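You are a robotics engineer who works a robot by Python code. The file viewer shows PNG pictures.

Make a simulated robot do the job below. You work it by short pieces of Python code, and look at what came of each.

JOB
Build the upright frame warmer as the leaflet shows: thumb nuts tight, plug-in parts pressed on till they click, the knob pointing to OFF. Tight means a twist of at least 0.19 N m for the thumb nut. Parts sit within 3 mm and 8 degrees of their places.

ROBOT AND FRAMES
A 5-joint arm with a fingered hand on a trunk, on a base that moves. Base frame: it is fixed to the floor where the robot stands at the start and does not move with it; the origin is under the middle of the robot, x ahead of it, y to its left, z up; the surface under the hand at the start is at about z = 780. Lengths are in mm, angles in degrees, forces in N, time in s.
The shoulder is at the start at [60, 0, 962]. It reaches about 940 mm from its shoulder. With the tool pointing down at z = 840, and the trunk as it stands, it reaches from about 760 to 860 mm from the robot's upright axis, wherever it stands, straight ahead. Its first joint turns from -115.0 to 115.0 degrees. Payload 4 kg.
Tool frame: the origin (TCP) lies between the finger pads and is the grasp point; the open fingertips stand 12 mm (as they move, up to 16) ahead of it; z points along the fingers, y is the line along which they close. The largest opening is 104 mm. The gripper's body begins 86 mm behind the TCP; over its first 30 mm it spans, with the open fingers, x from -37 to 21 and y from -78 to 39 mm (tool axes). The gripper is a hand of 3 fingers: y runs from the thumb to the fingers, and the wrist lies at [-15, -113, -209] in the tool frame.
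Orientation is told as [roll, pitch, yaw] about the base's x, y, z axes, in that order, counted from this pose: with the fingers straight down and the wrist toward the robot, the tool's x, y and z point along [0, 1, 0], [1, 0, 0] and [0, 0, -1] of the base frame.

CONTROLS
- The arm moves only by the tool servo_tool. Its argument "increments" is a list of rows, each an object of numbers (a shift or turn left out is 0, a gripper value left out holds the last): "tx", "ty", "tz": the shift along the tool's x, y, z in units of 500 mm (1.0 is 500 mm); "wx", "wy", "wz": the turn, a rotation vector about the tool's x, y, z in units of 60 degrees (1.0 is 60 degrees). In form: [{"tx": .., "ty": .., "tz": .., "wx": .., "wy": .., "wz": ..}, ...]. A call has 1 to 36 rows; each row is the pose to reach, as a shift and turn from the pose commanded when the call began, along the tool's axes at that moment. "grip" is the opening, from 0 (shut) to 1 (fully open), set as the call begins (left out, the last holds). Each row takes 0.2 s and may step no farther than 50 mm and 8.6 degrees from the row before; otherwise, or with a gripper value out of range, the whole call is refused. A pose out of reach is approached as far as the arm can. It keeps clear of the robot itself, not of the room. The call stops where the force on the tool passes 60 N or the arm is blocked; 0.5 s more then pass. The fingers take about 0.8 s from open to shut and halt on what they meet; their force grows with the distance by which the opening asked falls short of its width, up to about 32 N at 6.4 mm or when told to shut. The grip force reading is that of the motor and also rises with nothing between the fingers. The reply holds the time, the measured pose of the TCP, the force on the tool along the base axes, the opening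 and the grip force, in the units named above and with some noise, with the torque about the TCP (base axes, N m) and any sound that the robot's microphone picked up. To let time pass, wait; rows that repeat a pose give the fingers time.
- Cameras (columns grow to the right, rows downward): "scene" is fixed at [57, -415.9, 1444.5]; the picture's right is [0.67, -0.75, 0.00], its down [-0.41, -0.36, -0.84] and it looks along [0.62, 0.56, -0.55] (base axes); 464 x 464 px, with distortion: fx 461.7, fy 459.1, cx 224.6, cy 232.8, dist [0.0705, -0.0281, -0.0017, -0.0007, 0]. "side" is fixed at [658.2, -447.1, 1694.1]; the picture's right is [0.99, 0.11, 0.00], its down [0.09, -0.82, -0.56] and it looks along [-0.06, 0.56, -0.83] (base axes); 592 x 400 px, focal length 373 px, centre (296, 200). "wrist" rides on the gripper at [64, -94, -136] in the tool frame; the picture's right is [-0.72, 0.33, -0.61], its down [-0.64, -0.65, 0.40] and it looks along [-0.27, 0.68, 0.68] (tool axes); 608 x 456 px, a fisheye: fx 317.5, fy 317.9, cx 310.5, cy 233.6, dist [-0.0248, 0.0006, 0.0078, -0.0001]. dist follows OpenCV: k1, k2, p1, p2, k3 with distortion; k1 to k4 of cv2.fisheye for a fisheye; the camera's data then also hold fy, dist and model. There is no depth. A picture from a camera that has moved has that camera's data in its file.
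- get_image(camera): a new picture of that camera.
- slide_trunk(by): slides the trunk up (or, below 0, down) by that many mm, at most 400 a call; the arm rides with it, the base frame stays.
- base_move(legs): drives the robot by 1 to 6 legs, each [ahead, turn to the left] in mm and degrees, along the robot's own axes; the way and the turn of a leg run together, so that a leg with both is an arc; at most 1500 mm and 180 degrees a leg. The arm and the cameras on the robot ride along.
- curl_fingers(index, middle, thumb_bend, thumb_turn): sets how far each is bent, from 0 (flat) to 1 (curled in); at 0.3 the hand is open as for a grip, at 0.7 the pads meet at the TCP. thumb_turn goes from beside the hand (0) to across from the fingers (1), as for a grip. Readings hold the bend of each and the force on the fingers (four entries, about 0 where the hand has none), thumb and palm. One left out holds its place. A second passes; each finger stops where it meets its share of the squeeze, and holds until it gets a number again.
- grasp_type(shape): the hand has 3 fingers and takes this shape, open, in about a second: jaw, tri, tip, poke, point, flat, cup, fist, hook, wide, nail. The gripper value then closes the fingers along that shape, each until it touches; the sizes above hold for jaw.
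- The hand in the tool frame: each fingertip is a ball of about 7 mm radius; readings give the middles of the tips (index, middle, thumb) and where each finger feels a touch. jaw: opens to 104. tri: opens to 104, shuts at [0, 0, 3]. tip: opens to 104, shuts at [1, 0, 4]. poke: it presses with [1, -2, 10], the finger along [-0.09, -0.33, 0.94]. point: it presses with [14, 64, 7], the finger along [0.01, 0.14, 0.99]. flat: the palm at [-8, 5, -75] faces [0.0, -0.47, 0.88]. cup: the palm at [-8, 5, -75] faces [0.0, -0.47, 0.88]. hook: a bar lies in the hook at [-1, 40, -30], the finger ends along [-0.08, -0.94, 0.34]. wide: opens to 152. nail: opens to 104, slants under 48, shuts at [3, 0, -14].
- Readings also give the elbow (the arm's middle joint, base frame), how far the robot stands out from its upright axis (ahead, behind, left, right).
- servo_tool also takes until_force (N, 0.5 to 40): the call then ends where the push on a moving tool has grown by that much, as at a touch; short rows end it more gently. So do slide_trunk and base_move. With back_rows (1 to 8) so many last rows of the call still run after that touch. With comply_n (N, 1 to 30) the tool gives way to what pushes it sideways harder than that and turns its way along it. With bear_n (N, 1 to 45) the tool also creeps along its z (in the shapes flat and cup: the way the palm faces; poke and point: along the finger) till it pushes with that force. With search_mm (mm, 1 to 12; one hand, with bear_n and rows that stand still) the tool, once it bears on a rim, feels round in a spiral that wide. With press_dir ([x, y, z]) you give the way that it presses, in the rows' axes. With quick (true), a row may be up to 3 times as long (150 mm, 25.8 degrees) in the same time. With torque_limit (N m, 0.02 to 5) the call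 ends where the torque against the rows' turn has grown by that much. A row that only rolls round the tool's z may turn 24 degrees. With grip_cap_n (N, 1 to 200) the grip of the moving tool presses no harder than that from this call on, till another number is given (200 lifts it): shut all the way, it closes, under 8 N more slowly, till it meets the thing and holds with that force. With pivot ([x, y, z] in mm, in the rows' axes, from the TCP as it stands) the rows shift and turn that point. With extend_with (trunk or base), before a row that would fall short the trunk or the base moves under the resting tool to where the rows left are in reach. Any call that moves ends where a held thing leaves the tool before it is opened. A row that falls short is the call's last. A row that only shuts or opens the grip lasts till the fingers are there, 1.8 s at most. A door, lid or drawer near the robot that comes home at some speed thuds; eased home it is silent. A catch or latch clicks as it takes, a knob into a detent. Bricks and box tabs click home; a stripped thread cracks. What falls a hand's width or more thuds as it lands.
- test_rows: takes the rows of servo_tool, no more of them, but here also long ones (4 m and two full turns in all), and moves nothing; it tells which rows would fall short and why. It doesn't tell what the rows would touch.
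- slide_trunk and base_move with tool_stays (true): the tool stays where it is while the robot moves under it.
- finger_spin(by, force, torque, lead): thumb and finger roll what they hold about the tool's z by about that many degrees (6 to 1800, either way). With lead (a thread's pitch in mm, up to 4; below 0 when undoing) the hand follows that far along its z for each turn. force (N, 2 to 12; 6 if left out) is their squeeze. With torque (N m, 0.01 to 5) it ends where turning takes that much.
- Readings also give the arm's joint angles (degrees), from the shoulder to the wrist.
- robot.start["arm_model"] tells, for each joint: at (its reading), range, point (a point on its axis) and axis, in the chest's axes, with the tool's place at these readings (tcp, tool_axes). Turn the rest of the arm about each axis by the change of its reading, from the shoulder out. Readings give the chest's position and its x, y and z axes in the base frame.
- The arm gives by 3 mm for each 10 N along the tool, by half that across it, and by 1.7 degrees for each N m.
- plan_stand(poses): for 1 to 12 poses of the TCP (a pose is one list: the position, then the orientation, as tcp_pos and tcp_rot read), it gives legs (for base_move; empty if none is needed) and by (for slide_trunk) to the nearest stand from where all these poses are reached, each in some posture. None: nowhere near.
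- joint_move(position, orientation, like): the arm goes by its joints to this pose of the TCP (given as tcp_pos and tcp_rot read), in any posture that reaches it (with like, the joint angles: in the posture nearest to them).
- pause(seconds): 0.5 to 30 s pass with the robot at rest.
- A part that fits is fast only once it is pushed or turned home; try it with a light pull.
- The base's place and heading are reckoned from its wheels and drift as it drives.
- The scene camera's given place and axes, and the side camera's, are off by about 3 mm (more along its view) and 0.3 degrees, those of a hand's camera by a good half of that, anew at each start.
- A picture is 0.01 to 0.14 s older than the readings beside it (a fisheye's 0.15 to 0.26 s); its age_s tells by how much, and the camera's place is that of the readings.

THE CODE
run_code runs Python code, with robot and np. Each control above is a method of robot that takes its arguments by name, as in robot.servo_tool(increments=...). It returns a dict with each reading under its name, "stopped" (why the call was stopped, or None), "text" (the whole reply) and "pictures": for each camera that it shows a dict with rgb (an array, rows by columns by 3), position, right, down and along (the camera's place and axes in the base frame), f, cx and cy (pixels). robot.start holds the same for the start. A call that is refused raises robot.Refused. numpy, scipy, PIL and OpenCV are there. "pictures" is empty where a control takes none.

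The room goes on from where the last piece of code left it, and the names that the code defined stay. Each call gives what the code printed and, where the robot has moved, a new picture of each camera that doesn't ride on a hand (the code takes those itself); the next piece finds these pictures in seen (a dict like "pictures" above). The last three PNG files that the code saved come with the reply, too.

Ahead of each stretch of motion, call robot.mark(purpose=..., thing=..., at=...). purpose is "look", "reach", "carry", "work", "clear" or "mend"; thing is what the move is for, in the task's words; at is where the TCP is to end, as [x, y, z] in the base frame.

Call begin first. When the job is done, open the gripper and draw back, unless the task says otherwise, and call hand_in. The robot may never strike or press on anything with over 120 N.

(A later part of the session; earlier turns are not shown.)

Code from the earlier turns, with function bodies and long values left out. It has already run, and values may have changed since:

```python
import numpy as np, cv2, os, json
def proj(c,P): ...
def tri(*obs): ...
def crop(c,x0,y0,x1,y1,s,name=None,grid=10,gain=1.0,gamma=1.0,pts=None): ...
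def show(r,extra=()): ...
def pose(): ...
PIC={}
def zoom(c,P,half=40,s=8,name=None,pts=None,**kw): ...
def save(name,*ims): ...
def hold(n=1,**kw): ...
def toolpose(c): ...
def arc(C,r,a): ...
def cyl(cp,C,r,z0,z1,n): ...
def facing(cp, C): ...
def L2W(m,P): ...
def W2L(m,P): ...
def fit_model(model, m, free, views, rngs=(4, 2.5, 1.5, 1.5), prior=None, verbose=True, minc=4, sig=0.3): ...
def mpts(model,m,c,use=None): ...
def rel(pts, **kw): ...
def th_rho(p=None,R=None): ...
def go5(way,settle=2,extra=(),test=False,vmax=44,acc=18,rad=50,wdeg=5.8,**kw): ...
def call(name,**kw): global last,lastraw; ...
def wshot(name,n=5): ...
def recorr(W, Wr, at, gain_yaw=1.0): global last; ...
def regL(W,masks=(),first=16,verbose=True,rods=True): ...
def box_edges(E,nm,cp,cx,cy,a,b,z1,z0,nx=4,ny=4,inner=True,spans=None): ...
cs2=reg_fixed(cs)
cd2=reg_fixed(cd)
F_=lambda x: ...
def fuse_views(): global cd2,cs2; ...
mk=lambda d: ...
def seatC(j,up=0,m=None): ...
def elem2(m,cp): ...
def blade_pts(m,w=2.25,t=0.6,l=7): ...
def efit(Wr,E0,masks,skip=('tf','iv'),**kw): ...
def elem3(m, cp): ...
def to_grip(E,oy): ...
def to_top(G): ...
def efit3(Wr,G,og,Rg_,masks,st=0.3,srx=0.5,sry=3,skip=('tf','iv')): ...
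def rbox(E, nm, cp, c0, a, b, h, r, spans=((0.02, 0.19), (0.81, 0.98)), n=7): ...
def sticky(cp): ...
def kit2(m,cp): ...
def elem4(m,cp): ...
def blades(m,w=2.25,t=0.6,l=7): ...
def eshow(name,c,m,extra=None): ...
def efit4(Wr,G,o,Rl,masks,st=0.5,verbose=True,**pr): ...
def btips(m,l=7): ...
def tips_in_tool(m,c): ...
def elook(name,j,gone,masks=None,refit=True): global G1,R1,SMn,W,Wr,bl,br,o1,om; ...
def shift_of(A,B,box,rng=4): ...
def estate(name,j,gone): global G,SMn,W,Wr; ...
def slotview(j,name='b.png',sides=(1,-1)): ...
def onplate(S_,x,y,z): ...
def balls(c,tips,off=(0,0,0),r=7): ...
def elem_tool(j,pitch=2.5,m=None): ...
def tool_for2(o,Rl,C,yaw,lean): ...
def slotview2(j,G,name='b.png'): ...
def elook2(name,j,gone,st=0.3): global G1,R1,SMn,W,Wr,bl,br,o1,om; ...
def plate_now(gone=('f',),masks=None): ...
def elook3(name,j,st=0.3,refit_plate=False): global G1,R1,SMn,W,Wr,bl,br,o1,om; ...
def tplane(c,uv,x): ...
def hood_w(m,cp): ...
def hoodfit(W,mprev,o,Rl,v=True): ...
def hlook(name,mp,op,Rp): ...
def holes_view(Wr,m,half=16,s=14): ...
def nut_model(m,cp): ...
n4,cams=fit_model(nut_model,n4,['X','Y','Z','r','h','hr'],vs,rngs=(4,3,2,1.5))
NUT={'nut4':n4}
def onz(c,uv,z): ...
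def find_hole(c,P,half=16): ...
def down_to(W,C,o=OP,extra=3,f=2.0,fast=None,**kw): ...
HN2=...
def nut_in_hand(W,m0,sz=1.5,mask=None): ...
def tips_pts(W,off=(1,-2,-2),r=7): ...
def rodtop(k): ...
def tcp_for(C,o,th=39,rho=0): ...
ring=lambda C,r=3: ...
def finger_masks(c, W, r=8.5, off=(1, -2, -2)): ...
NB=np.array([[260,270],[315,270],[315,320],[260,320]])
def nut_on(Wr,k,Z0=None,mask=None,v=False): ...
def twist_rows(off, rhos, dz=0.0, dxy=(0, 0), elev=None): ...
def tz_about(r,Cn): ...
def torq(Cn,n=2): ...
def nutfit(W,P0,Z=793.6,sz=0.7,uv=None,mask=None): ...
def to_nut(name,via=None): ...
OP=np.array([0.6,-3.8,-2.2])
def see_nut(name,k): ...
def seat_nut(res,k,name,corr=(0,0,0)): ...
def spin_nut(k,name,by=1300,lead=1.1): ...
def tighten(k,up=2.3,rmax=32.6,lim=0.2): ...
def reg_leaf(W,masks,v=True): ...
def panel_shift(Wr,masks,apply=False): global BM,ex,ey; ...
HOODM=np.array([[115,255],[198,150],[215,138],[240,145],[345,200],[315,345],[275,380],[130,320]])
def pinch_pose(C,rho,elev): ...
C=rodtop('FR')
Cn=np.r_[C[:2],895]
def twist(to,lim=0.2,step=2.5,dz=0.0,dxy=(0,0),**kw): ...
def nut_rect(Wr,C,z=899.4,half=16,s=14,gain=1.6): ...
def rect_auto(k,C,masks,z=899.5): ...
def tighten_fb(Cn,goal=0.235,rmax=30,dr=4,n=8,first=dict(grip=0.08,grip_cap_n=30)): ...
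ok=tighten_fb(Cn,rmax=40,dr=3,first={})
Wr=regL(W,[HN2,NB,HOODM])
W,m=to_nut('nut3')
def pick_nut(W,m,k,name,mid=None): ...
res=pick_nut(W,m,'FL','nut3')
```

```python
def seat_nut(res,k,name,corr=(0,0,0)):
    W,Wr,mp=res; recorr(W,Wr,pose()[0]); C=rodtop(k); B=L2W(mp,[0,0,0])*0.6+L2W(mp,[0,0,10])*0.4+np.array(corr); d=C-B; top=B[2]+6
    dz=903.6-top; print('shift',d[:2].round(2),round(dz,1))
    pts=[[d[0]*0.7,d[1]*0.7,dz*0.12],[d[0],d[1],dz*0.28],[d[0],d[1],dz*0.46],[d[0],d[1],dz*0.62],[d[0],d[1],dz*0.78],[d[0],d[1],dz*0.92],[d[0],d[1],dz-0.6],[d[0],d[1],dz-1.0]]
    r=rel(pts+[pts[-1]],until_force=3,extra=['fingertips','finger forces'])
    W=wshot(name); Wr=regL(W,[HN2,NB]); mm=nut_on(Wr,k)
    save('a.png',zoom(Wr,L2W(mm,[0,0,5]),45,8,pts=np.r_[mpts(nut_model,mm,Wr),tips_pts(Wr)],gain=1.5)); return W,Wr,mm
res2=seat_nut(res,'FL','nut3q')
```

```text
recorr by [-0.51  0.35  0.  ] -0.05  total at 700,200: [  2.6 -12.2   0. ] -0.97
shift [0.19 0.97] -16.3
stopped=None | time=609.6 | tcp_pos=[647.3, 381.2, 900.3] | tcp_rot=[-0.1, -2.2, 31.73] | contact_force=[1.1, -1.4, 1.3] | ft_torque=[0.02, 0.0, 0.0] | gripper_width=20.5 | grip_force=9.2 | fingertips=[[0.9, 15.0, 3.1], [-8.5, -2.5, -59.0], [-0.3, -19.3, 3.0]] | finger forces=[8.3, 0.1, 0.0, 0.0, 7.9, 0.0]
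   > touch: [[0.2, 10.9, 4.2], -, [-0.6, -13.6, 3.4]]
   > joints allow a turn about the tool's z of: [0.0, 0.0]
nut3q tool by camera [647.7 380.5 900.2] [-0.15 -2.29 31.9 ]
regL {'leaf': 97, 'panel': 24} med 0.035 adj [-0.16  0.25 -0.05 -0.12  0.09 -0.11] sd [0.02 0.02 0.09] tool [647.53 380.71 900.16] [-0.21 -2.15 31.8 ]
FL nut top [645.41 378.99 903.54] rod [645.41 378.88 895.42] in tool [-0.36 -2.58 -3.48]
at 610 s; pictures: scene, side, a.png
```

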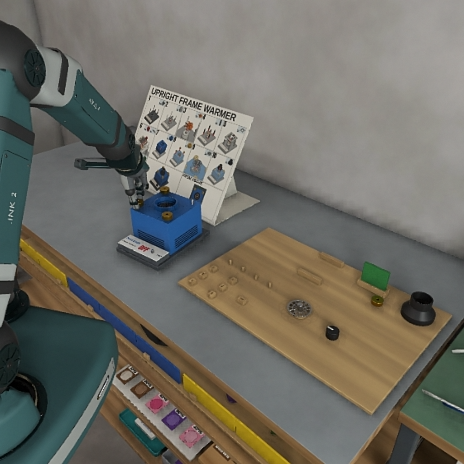

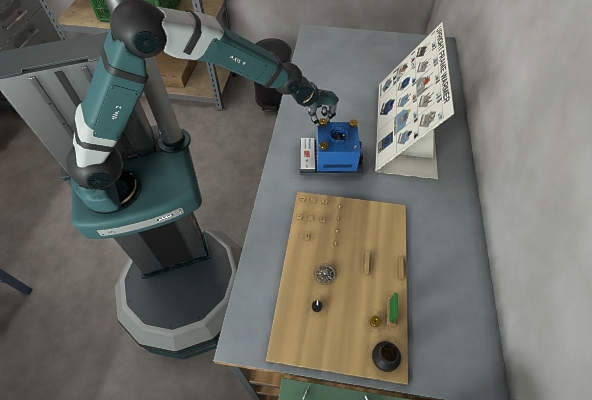

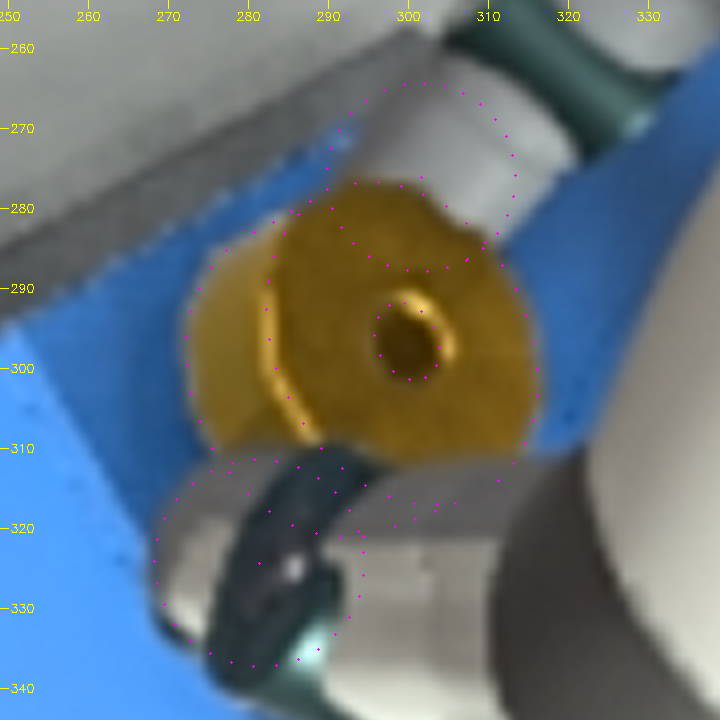

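```python
def spin_nut(k,name,by=1300,lead=1.0,force=11,torque=0.24):
    C=rodtop(k); robot.mark(purpose='work',thing='thumb nut',at=[float(pose()[0][0]),float(pose()[0][1]),897.0])
    r=call('finger_spin',by=by,lead=lead,force=force,torque=torque); show(r,['fingertips','finger forces'])
    W=wshot(name); Wr=regL(W,[HN2,NB]); mm=nut_on(Wr,k); p,R=toolpose(Wr); print('tip centres',[(p+R@(t+[1,-2,-2])).round(1) for t in W['tips'][[0,2]]])
    save('a.png',zoom(Wr,L2W(mm,[0,0,5]),45,7,pts=np.r_[mpts(nut_model,mm,Wr),tips_pts(Wr)],gain=1.5),nut_rect(Wr,C)); return W,Wr,mm
res3=spin_nut('FL','nut3s',lead=0.75)
```

```text
stopped=the wrist has no room to roll | time=668.0 | tcp_pos=[647.1, 382.2, 894.7] | tcp_rot=[-0.1, -2.2, 31.63] | contact_force=[-1.6, 0.0, 5.6] | ft_torque=[-0.02, 0.04, -0.05] | gripper_width=24.2 | grip_force=9.3 | fingertips=[[1.0, 16.0, 3.0], [-8.3, -2.1, -58.6], [-0.1, -19.9, 2.8]] | finger forces=[8.9, 0.0, 0.1, 0.1, 8.1, 0.0]
   > mean force: [-1.29, -0.02, 3.69]
   > touch: [[1.0, 13.5, 6.0], -, [-2.5, -19.4, 9.1]]
   > fingers rolled: 1182.0
   > strokes: 27
   > stopped: the wrist has no room to roll
nut3s tool by camera [646.9 381.4 894.6] [-0.09 -2.28 31.85]
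regL {'leaf': 97, 'panel': 24} med 0.034 adj [ 0.22 -0.9   0.23 -0.15  0.08 -0.13] sd [0.02 0.02 0.08] tool [647.15 380.48 894.86] [-0.17 -2.14 31.72]
FL nut top [645.41 378.97 899.48] rod [645.41 378.88 895.42] in tool [-0.39 -2.1  -4.7 ]
tip centres [array([658. , 389.6, 894.4]), array([628.1, 369.8, 893.2])]
at 668 s; pictures: scene, side, a.png
```

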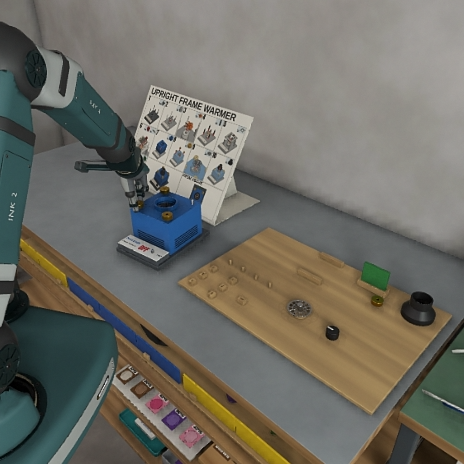

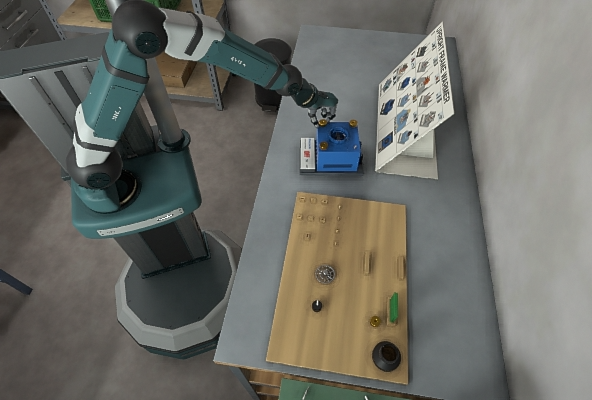

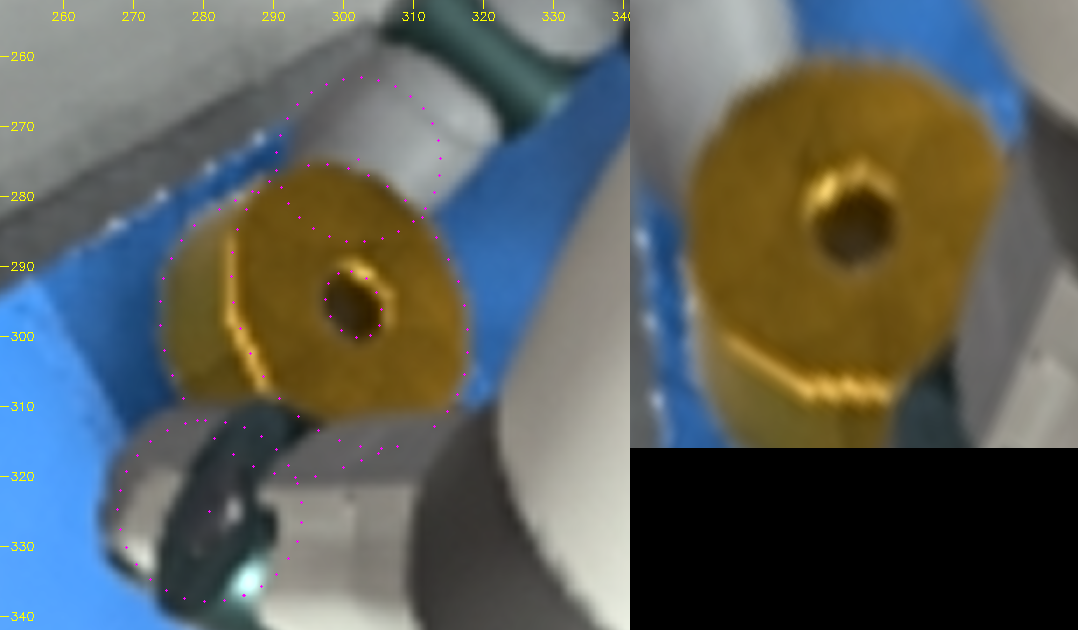

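```python
C=rodtop('FL'); Cn=np.r_[C[:2],895]
R=pose()[1]; d=R@[-0.6,0.6,0]; d[2]=2.7
r=rel([d]*2,grip=0.27,extra=['fingertips','finger forces'])
r=hold(1,grip=0.08,grip_cap_n=30)
ff=r['finger forces']
if min(ff[0],ff[4])>15: ok=tighten_fb(Cn,rmax=36,dr=5,first={},n=7); print(ok)
W=wshot('nut3t'); Wr=regL(W,[HN2,NB]); save('a.png',crop(Wr,230,230,360,370,5,pts=tips_pts(Wr),gain=1.3),nut_rect(Wr,C))
```

```text
stopped=None | time=668.7 | tcp_pos=[648.1, 381.3, 897.5] | tcp_rot=[-0.1, -2.1, 31.63] | contact_force=[-0.3, -0.3, -0.4] | ft_torque=[-0.04, 0.01, 0.01] | gripper_width=27.3 | grip_force=0.2 | fingertips=[[-0.2, 17.0, 3.5], [-8.3, -2.1, -58.6], [1.3, -22.4, 3.5]] | finger forces=[0.1, 0.0, 0.1, 0.1, 0.4, 0.1]
   > joints allow a turn about the tool's z of: [0.0, 0.0]
stopped=None | time=669.6 | tcp_pos=[648.0, 381.2, 897.2] | tcp_rot=[-0.1, -2.1, 31.63] | contact_force=[-1.4, -0.2, -0.2] | ft_torque=[0.0, -0.01, -0.03] | gripper_width=19.1 | grip_force=29.4 | fingertips=[[-0.4, 13.7, 4.3], [-8.9, -3.0, -48.9], [1.0, -19.2, 3.0]] | finger forces=[22.6, 0.0, 0.0, 0.0, 23.9, 0.1]
   > mean force: [-0.67, 0.15, -0.01]
   > touch: [[1.3, 9.9, 3.4], -, [-0.3, -14.4, 2.6]]
   > joints allow a turn about the tool's z of: [0.0, 0.0]
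rho 4.7 Tz -0.006 F [-1.86, -0.11, -0.07] tips [ 0.7 13.9  3.4] [ -0.8 -18.    3. ] ff 27.4,28.3 w 16.2 touch [[1.3, 11.7, 3.9], None, [0.1, -14.2, 3.4]]  []
rho 9.8 Tz 0.031 F [0.4, 0.6, -0.06] tips [ 0.7 13.9  3.4] [ -2.6 -18.    2.7] ff 29.5,28.4 w 16.1 touch [[0.8, 11.1, 4.2], None, [-2.3, -13.2, 2.9]]  []
rho 14.7 Tz 0.082 F [0.71, 1.47, 0.58] tips [ 0.7 13.9  3.4] [ -3.1 -17.9   2.7] ff 30.0,28.9 w 15.6 touch [[1.8, 11.2, 3.8], None, [-2.1, -13.3, 3.2]]  []
rho 19.6 Tz 0.157 F [1.1, -0.83, 0.52] tips [ 0.7 13.9  3.4] [ -3.2 -17.9   1.4] ff 31.5,31.2 w 15.5 touch [[0.6, 11.3, 4.7], None, [-1.4, -12.4, 3.0]]  []
rho 24.7 Tz 0.233 F [0.32, -2.75, 0.35] tips [ 0.7 13.9  3.4] [ -3.2 -17.9   1.4] ff 30.6,32.3 w 15.4 touch [[1.4, 11.3, 2.8], None, [-2.9, -12.4, 3.5]]  []
rho 29.4 Tz 0.275 F [0.45, -2.65, -0.09] tips [ 0.7 13.9  3.4] [ -2.3 -16.9   1.8] ff 31.0,31.7 w 15.6 touch [[0.0, 10.9, 2.7], None, [-1.6, -12.2, 3.6]]  []
Tz [0.275 0.314 0.302] mean [-0.022  0.011  0.297] tips [0.7, 13.9, 3.4] [-0.6, -18.9, 3.3] [30.5, 0.0, 0.0, 0.0, 31.1, 0.0]
True
nut3t tool by camera [647.5 378.1 896.8] [19.79 -2.24  7.05]
regL {'leaf': 114, 'panel': 24} med 0.031 adj [ 0.14  0.89 -0.43 -0.14 -0.02 -0.02] sd [0.02 0.02 0.07] tool [647.69 378.97 896.36] [19.65 -2.24  7.03]
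at 676 s; pictures: scene, side, a.png
```

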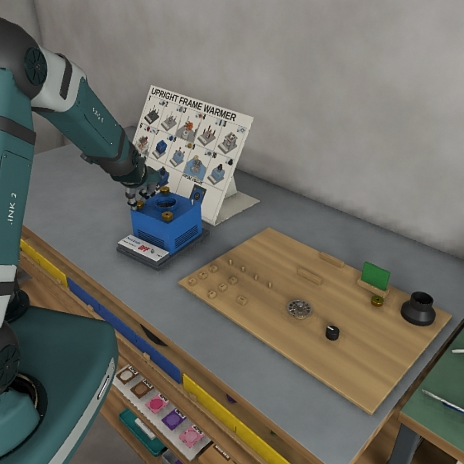

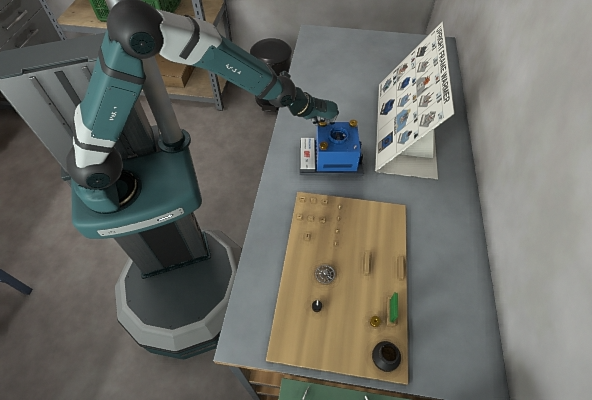

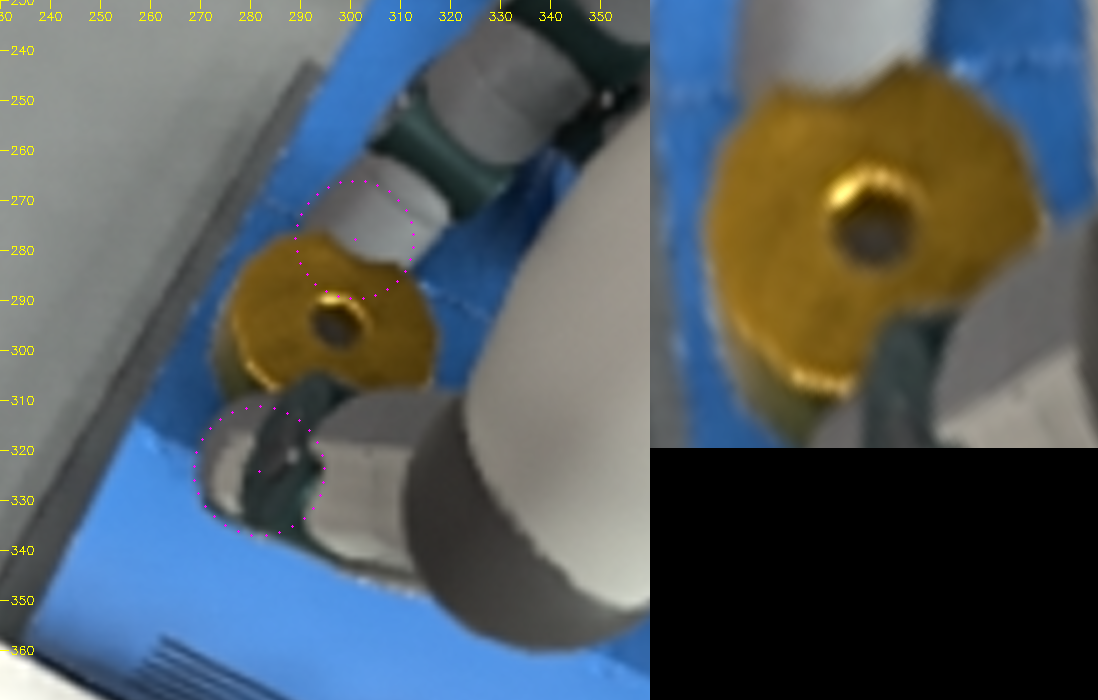

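```python
recorr(W,Wr,pose()[0]); fuse_views()
Pc=np.array([848,-160,810.])
save('a.png',zoom(cs2,Pc,45,10),zoom(cd2,Pc,40,11))
ims=[]
for k in ('m_hover','f_hover','p_l','p_h'):
    c=PIC[k]; u,v=proj(c,Pc); d=np.linalg.norm(Pc-c['position']); h=int(317*75/d); ims.append(crop(c,int(u)-h,int(v)-h,int(u)+h,int(v)+h,450/h,grid=20,gain=1.2))
save('b.png',*ims[:2]); save('c.png',*ims[2:])
```

```text
recorr by [0.14 0.88 0.  ] -0.02  total at 700,200: [  2.7 -11.3   0. ] -0.99
at 676 s; pictures: a.png, b.png, c.png
```

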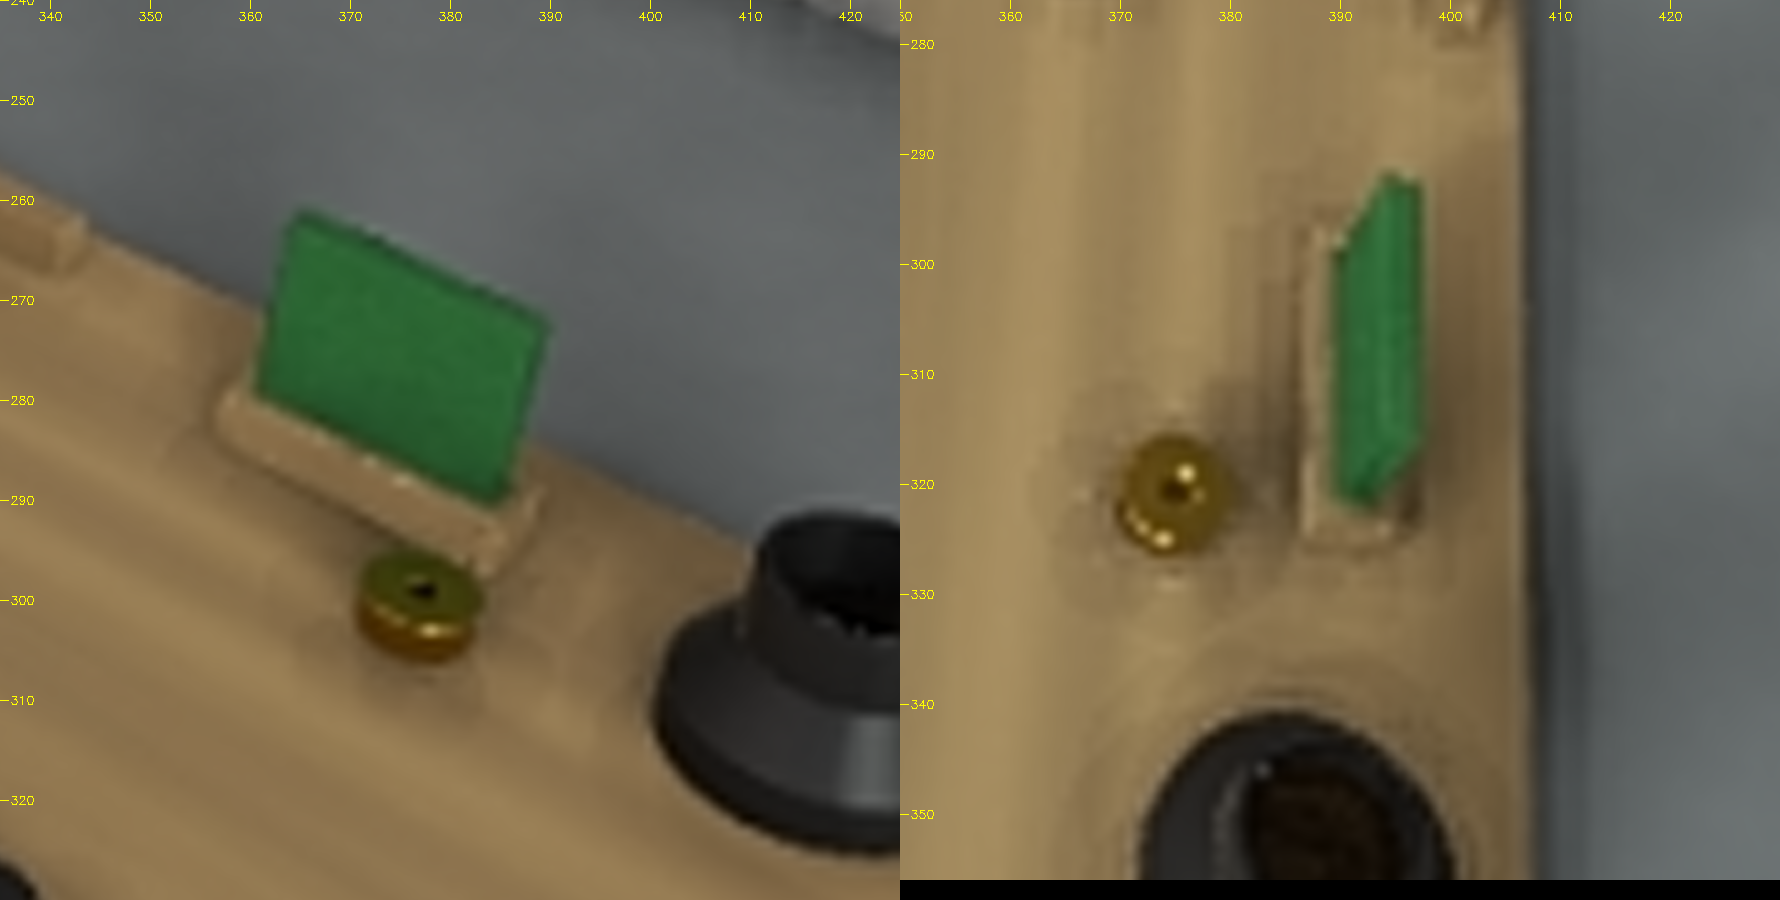

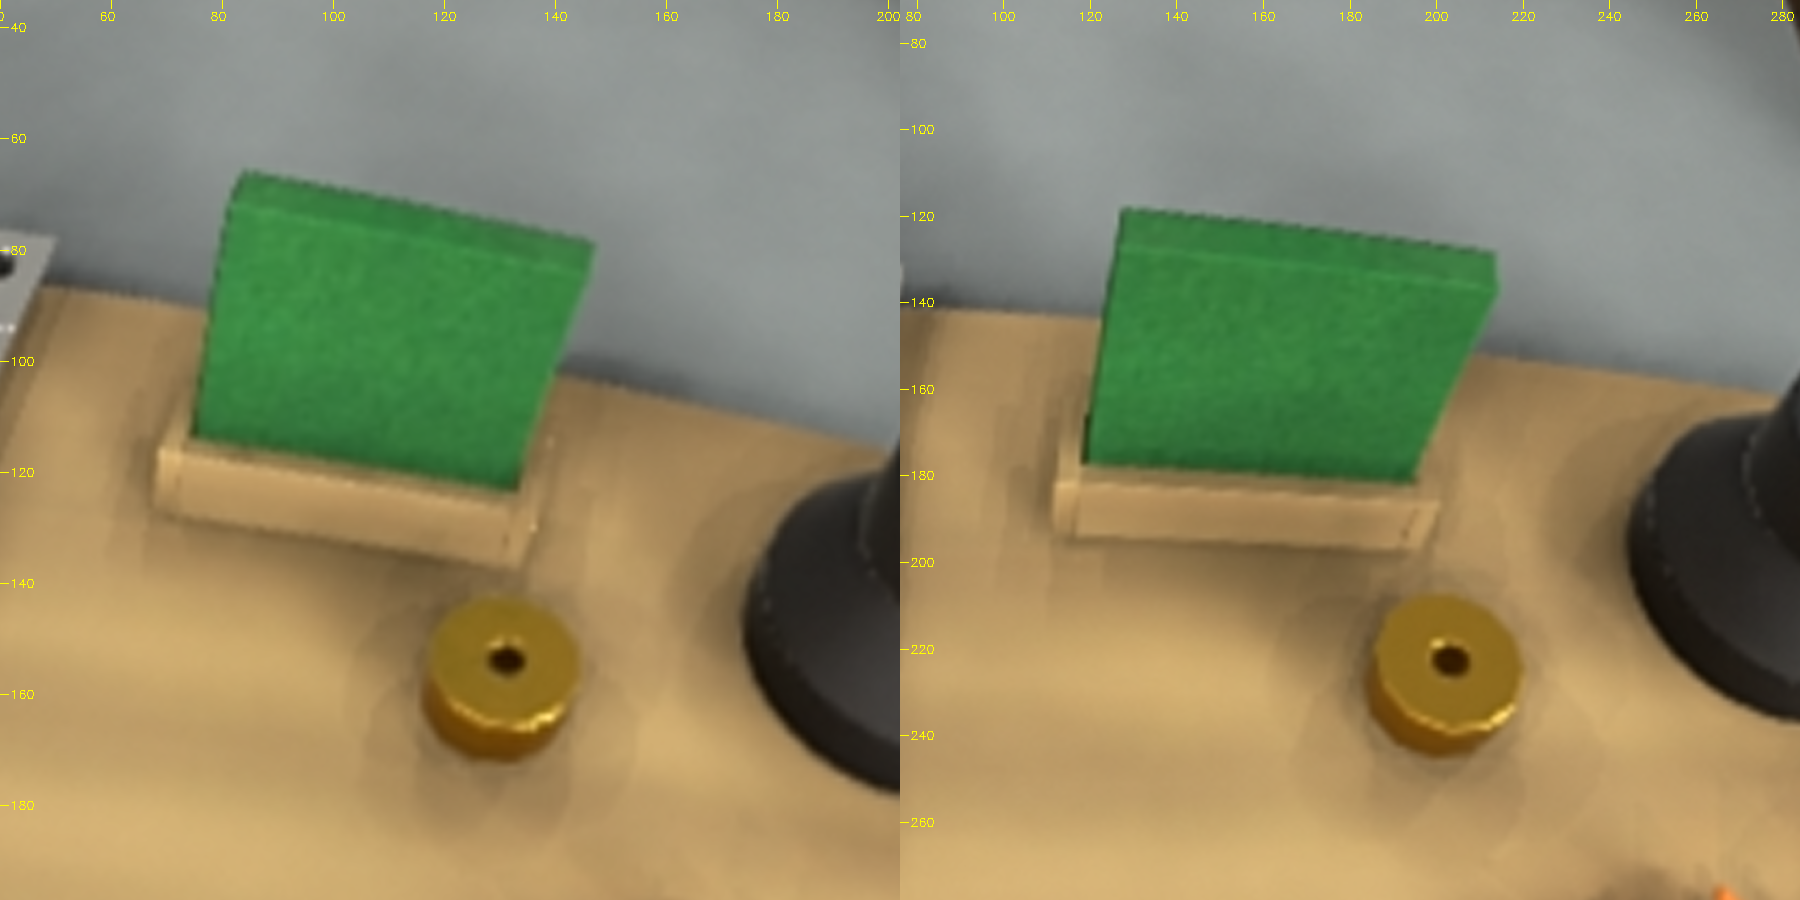

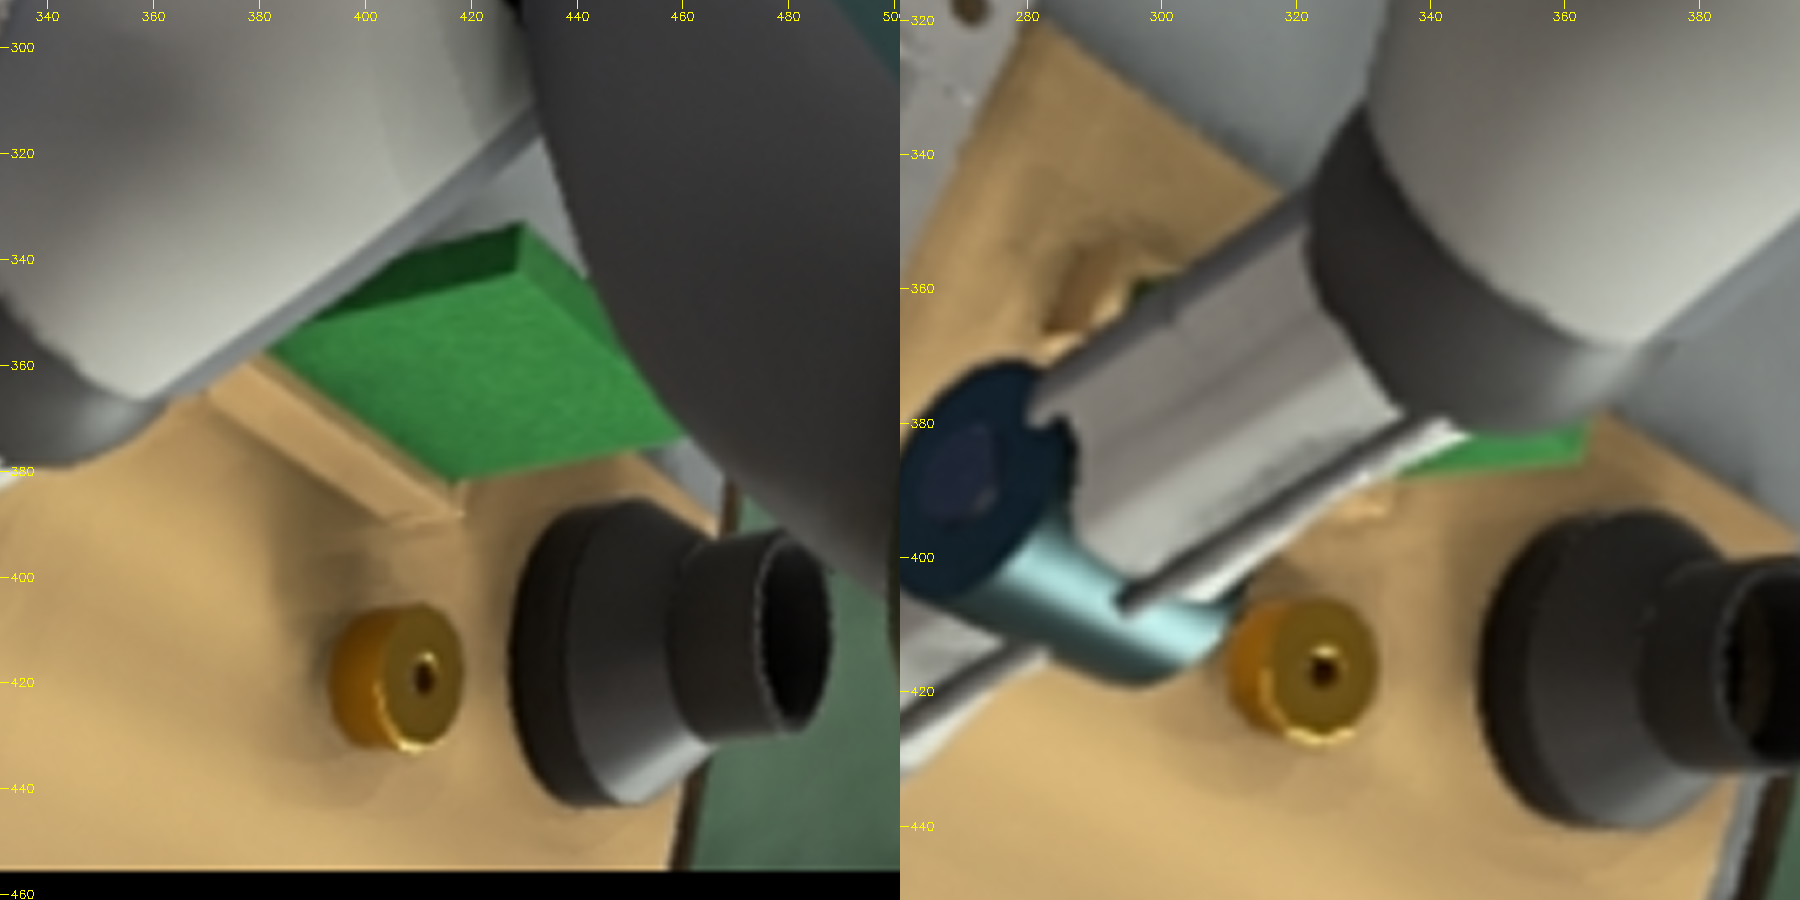

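```python
vs=[dict(cam=cs2,skip=('hole','top_near')),dict(cam=cd2,skip=('hole','top_near'))]+[dict(cam=PIC[k],st=3,sr=0.15,skip=('top_near',)) for k in ('f_hover','m_hover','p_l','p_h')]
n4b,cams4=fit_model(nut_model,dict(n4,r=11.8,h=10),['X','Y','Z'],vs,rngs=(4,3,2,1.5))
def card_model(m,cp):
    E={}; box_edges(E,'c',cp,0,0,m['a'],m['b'],0,-40,nx=2,ny=10)
    return {k:v for k,v in E.items() if not k.startswith('cbot')}
CD=dict(X=851.8,Y=-144,Z=849,yaw=-2.6,a=4,b=29)
CD,cc=fit_model(card_model,CD,['X','Y','Z','yaw','a','b'],[dict(cam=c) for c in cams4[:4]],rngs=(5,3,2,1.5))
hf=[tri((cams4[2],a_),(cams4[3],b_)) for a_,b_ in (((201,186),(136.5,130)),((111.5,181.5),(69,116)),((196.5,197),(133.5,137)))]; print([(W2L(CD,h[0]).round(1),h[1]) for h in hf])
print(W2L(CD,onz(cams4[2],(201,186),801)),W2L(CD,onz(cams4[2],(196.5,197),789)))
def noz_model(m,cp):
    E={}; f=facing(cp,(0,0))
    E['top_far']=arc([0,0,m['h']],m['rt'],f+180+np.arange(-80,81,10)); E['bot']=arc([0,0,0],m['rb'],f+np.arange(-80,81,8))
    for j,e in enumerate(cyl(cp,(0,0),m['rb'],1,m['h1']-1,3)): E['sideb%d'%j]=e
    for j,e in enumerate(cyl(cp,(0,0),m['rt'],m['h']-8,m['h']-1,3)): E['sidet%d'%j]=e
    E['sh']=arc([0,0,m['h1']],m['rb'],f+np.r_[np.arange(92,125,8),-np.arange(92,125,8)])
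    E['in1']=arc([0,0,m['h1']],m['rb'],f+np.arange(-70,71,10)); E['in2']=arc([0,0,m['h2']],m['rt'],f+np.arange(-70,71,10))
    return E
NZ=dict(X=835.6,Y=-248,Z=789,yaw=0,rb=32,rt=19,h=45,h1=10,h2=27)
NZ,cn=fit_model(noz_model,NZ,['X','Y','Z','rb','rt','h','h1','h2'],[dict(cam=cs2,skip=('in',)),dict(cam=cd2,skip=('in',))]+[dict(cam=c,st=0.5,sr=0.05) for c in cams4[2:]],rngs=(5,3,2,1.5),minc=3)
save('a.png',*[zoom(c,L2W(CD,[0,0,-25]),h,300/h,pts=mpts(card_model,CD,c)) for c,h in zip(cams4[1:4],(25,60,50))])
save('b.png',*[zoom(c,L2W(NZ,[0,0,20]),h,240/h,pts=mpts(noz_model,NZ,c),gain=2) for c,h in zip([cn[0],cn[2],cn[3],cn[4]],(26,70,55,45))])
print('nut in card frame',W2L(CD,L2W(n4b,[0,0,10])).round(1),'nozzle',W2L(CD,L2W(NZ,[0,0,0])).round(1))
```

```text
{'X': '813.19±0.54', 'Y': '-170.67±0.37', 'Z': '792.75±0.62'}
  view n 40 med 0.16 adj [0. 0. 0. 0. 0. 0.]
  view n 40 med 0.37 adj [0. 0. 0. 0. 0. 0.]
  view n 51 med 0.15 adj [ 0.99  1.96 -3.1   0.    0.01  0.  ]
  view n 53 med 0.14 adj [ 0.68  2.73 -1.64  0.    0.01  0.01]
  view n 52 med 0.12 adj [ 0.06 -0.03 -1.87  0.01  0.    0.  ]
  view n 50 med 0.17 adj [-0.96  0.86 -1.57  0.01  0.01 -0.01]
{'X': '851.73±0.31', 'Y': '-141.28±0.13', 'Z': '849.65±0.32', 'yaw': '-2.46±0.54', 'a': '3.61±0.13', 'b': '27.68±0.13'}
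  view n 20 med 0.16 adj [0. 0. 0. 0. 0. 0.]
  view n 30 med 0.09 adj [0. 0. 0. 0. 0. 0.]
  view n 31 med 0.17 adj [0. 0. 0. 0. 0. 0.]
  view n 32 med 0.5 adj [0. 0. 0. 0. 0. 0.]
[(array([ -5. , -34. , -51.4]), [array([-0.6,  1. ]), array([ 0.6, -0.8])]), (array([ -8.9,  32. , -45.1]), [array([ 0.3, -0.3]), array([-0.2,  0.2])]), (array([ -9.5, -32.4, -57.7]), [array([ 0.1, -0.1]), array([-0.1,  0.1])])]
[ -6.0869818  -33.5802857  -48.65164295] [ -7.62374966 -33.31963266 -60.65164295]
{'X': '837.64±0.24', 'Y': '-245.57±0.17', 'Z': '788.71±0.31', 'rb': '31.50±0.08', 'rt': '20.22±0.12', 'h': '44.48±0.24', 'h1': '12.51±0.19', 'h2': '27.61±0.26'}
  view n 60 med 0.11 adj [0. 0. 0. 0. 0. 0.]
  view n 51 med 0.39 adj [0. 0. 0. 0. 0. 0.]
  view n 88 med 0.23 adj [-0.34 -0.07 -0.11 -0.   -0.   -0.  ]
  view n 89 med 0.17 adj [-0.12  0.07 -0.57  0.    0.02  0.  ]
  view n 83 med 0.12 adj [-0.33  0.12 -0.06  0.   -0.   -0.01]
  view n 82 med 0.16 adj [-0.27  0.02 -0.02  0.    0.   -0.01]
nut in card frame [-37.2 -31.  -46.9] nozzle [  -9.6 -104.8  -60.9]
at 676 s; pictures: a.png, b.png
```

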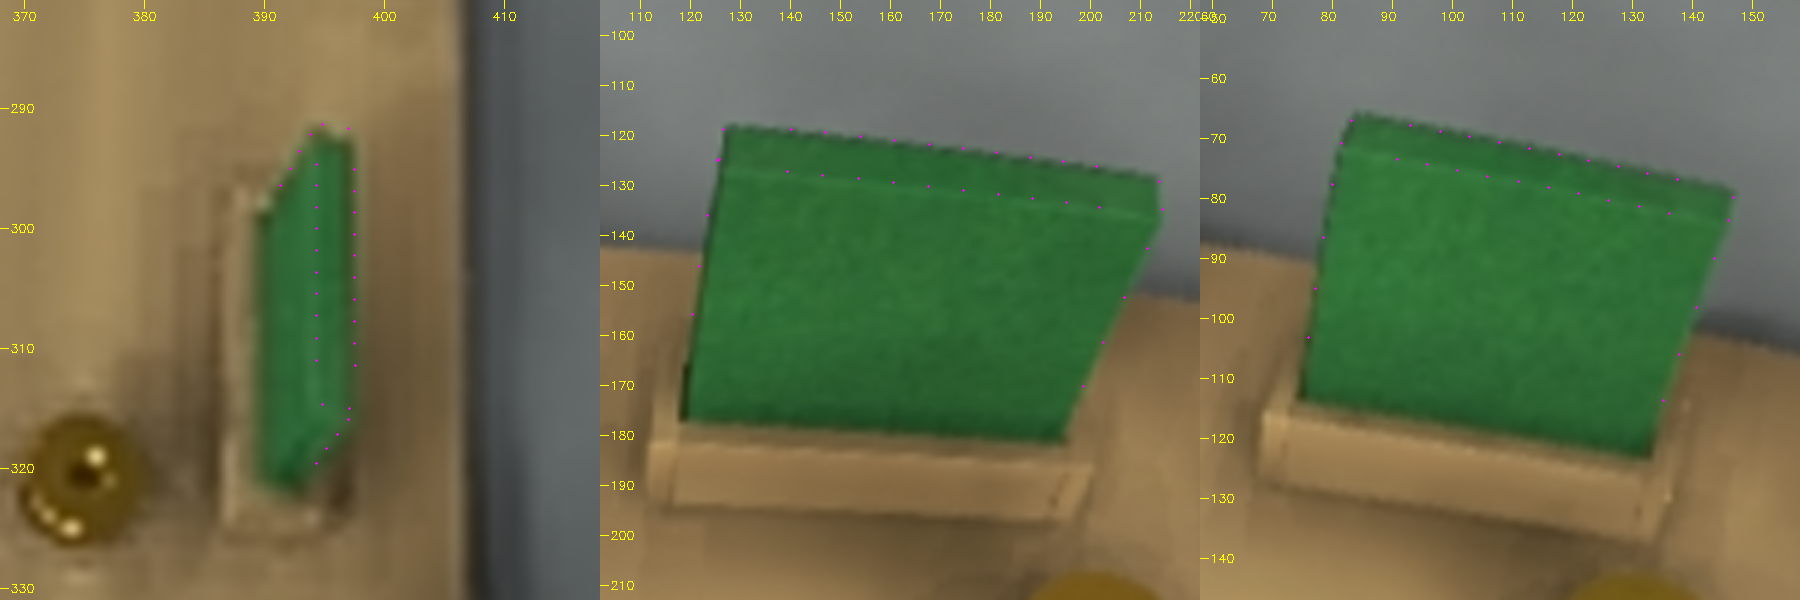

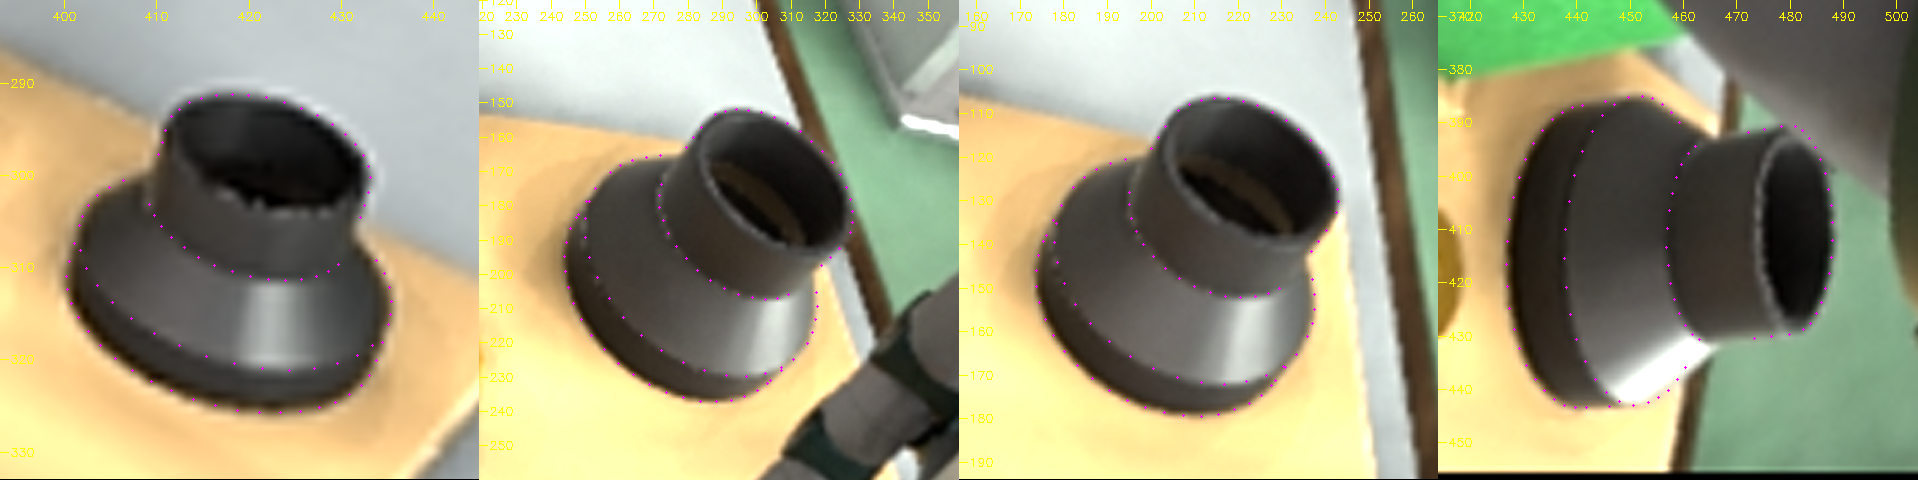

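```python
OMp=np.array([0.6,-3.8,1.6]); Cc=np.array([n4b['X']-1.5,n4b['Y']-2.0,800.0])
G=pinch_pose(Cc,14,2); p=pose()[0]; th,rho=th_rho(); print(np.round(G,1))
robot.mark(purpose='clear',thing='thumb nut',at=[float(p[0]),float(p[1]),930.0])
hold(1,grip=0.33)
robot.mark(purpose='reach',thing='thumb nut',at=[float(x) for x in G[:3]])
r=go5([[p[0],p[1]-3,935,th-1,rho*0.85],[750,100,930,40,16],[G[0]-8,G[1]-4,900,G[3],14],[G[0]-3,G[1]-3,830,G[3],14]],rad=35,extra=['fingertips'])
W=wshot('nut4h'); m=nutfit(W,Cc)
CDw=dict(CD); CDw['X']+=m['X']-n4b['X']; CDw['Y']+=m['Y']-n4b['Y']; CDw['Z']+=m['Z']-n4b['Z']
save('a.png',crop(W,150,130,400,400,5,pts=np.r_[mpts(nut_model,m,W),mpts(card_model,CDw,W),L2W(CDw,[[-8.3,-32.8,-48.5],[8.3,-32.8,-48.5]])]))
```

```text
[ 814.3 -175.4  800.8   39.9   14. ]
stopped=None | time=677.2 | tcp_pos=[649.0, 378.8, 897.3] | tcp_rot=[20.1, -2.1, 6.41] | contact_force=[0.0, -0.7, -0.2] | ft_torque=[0.02, 0.0, 0.02] | gripper_width=36.1 | grip_force=0.1 | fingertips=[[0.3, 25.3, 3.3], [-8.6, -4.1, -47.8], [0.8, -26.0, 3.6]] | finger forces=[0.1, 0.0, 0.0, 0.1, 0.0, 0.0]
   > mean force: [-0.02, -0.78, -0.27]
   > joints allow a turn about the tool's z of: [0.0, 0.0]
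stopped=None | time=681.3 | tcp_pos=[810.8, -177.1, 829.4] | tcp_rot=[9.1, -2.0, -31.59] | contact_force=[0.1, -0.2, -0.9] | ft_torque=[0.02, -0.01, 0.01] | gripper_width=35.9 | grip_force=0.2 | fingertips=[[0.3, 25.3, 3.3], [-8.6, -4.1, -47.8], [-0.8, -25.4, 2.9]]
   > mean force: [0.06, -0.31, 0.25]
   > joints allow a turn about the tool's z of: [0.0, 0.0]
nut4h tool by camera [ 810.6 -177.4  830. ] [  9.09  -1.94 -31.54]
{'X': '811.94±0.31', 'Y': '-172.83±0.32', 'Z': '793.95±0.63'}
  view n 43 med 0.26 adj [0. 0. 0. 0. 0. 0.]
top in tool [ 0.39 -2.14 26.41]
at 681 s; pictures: scene, side, a.png
```

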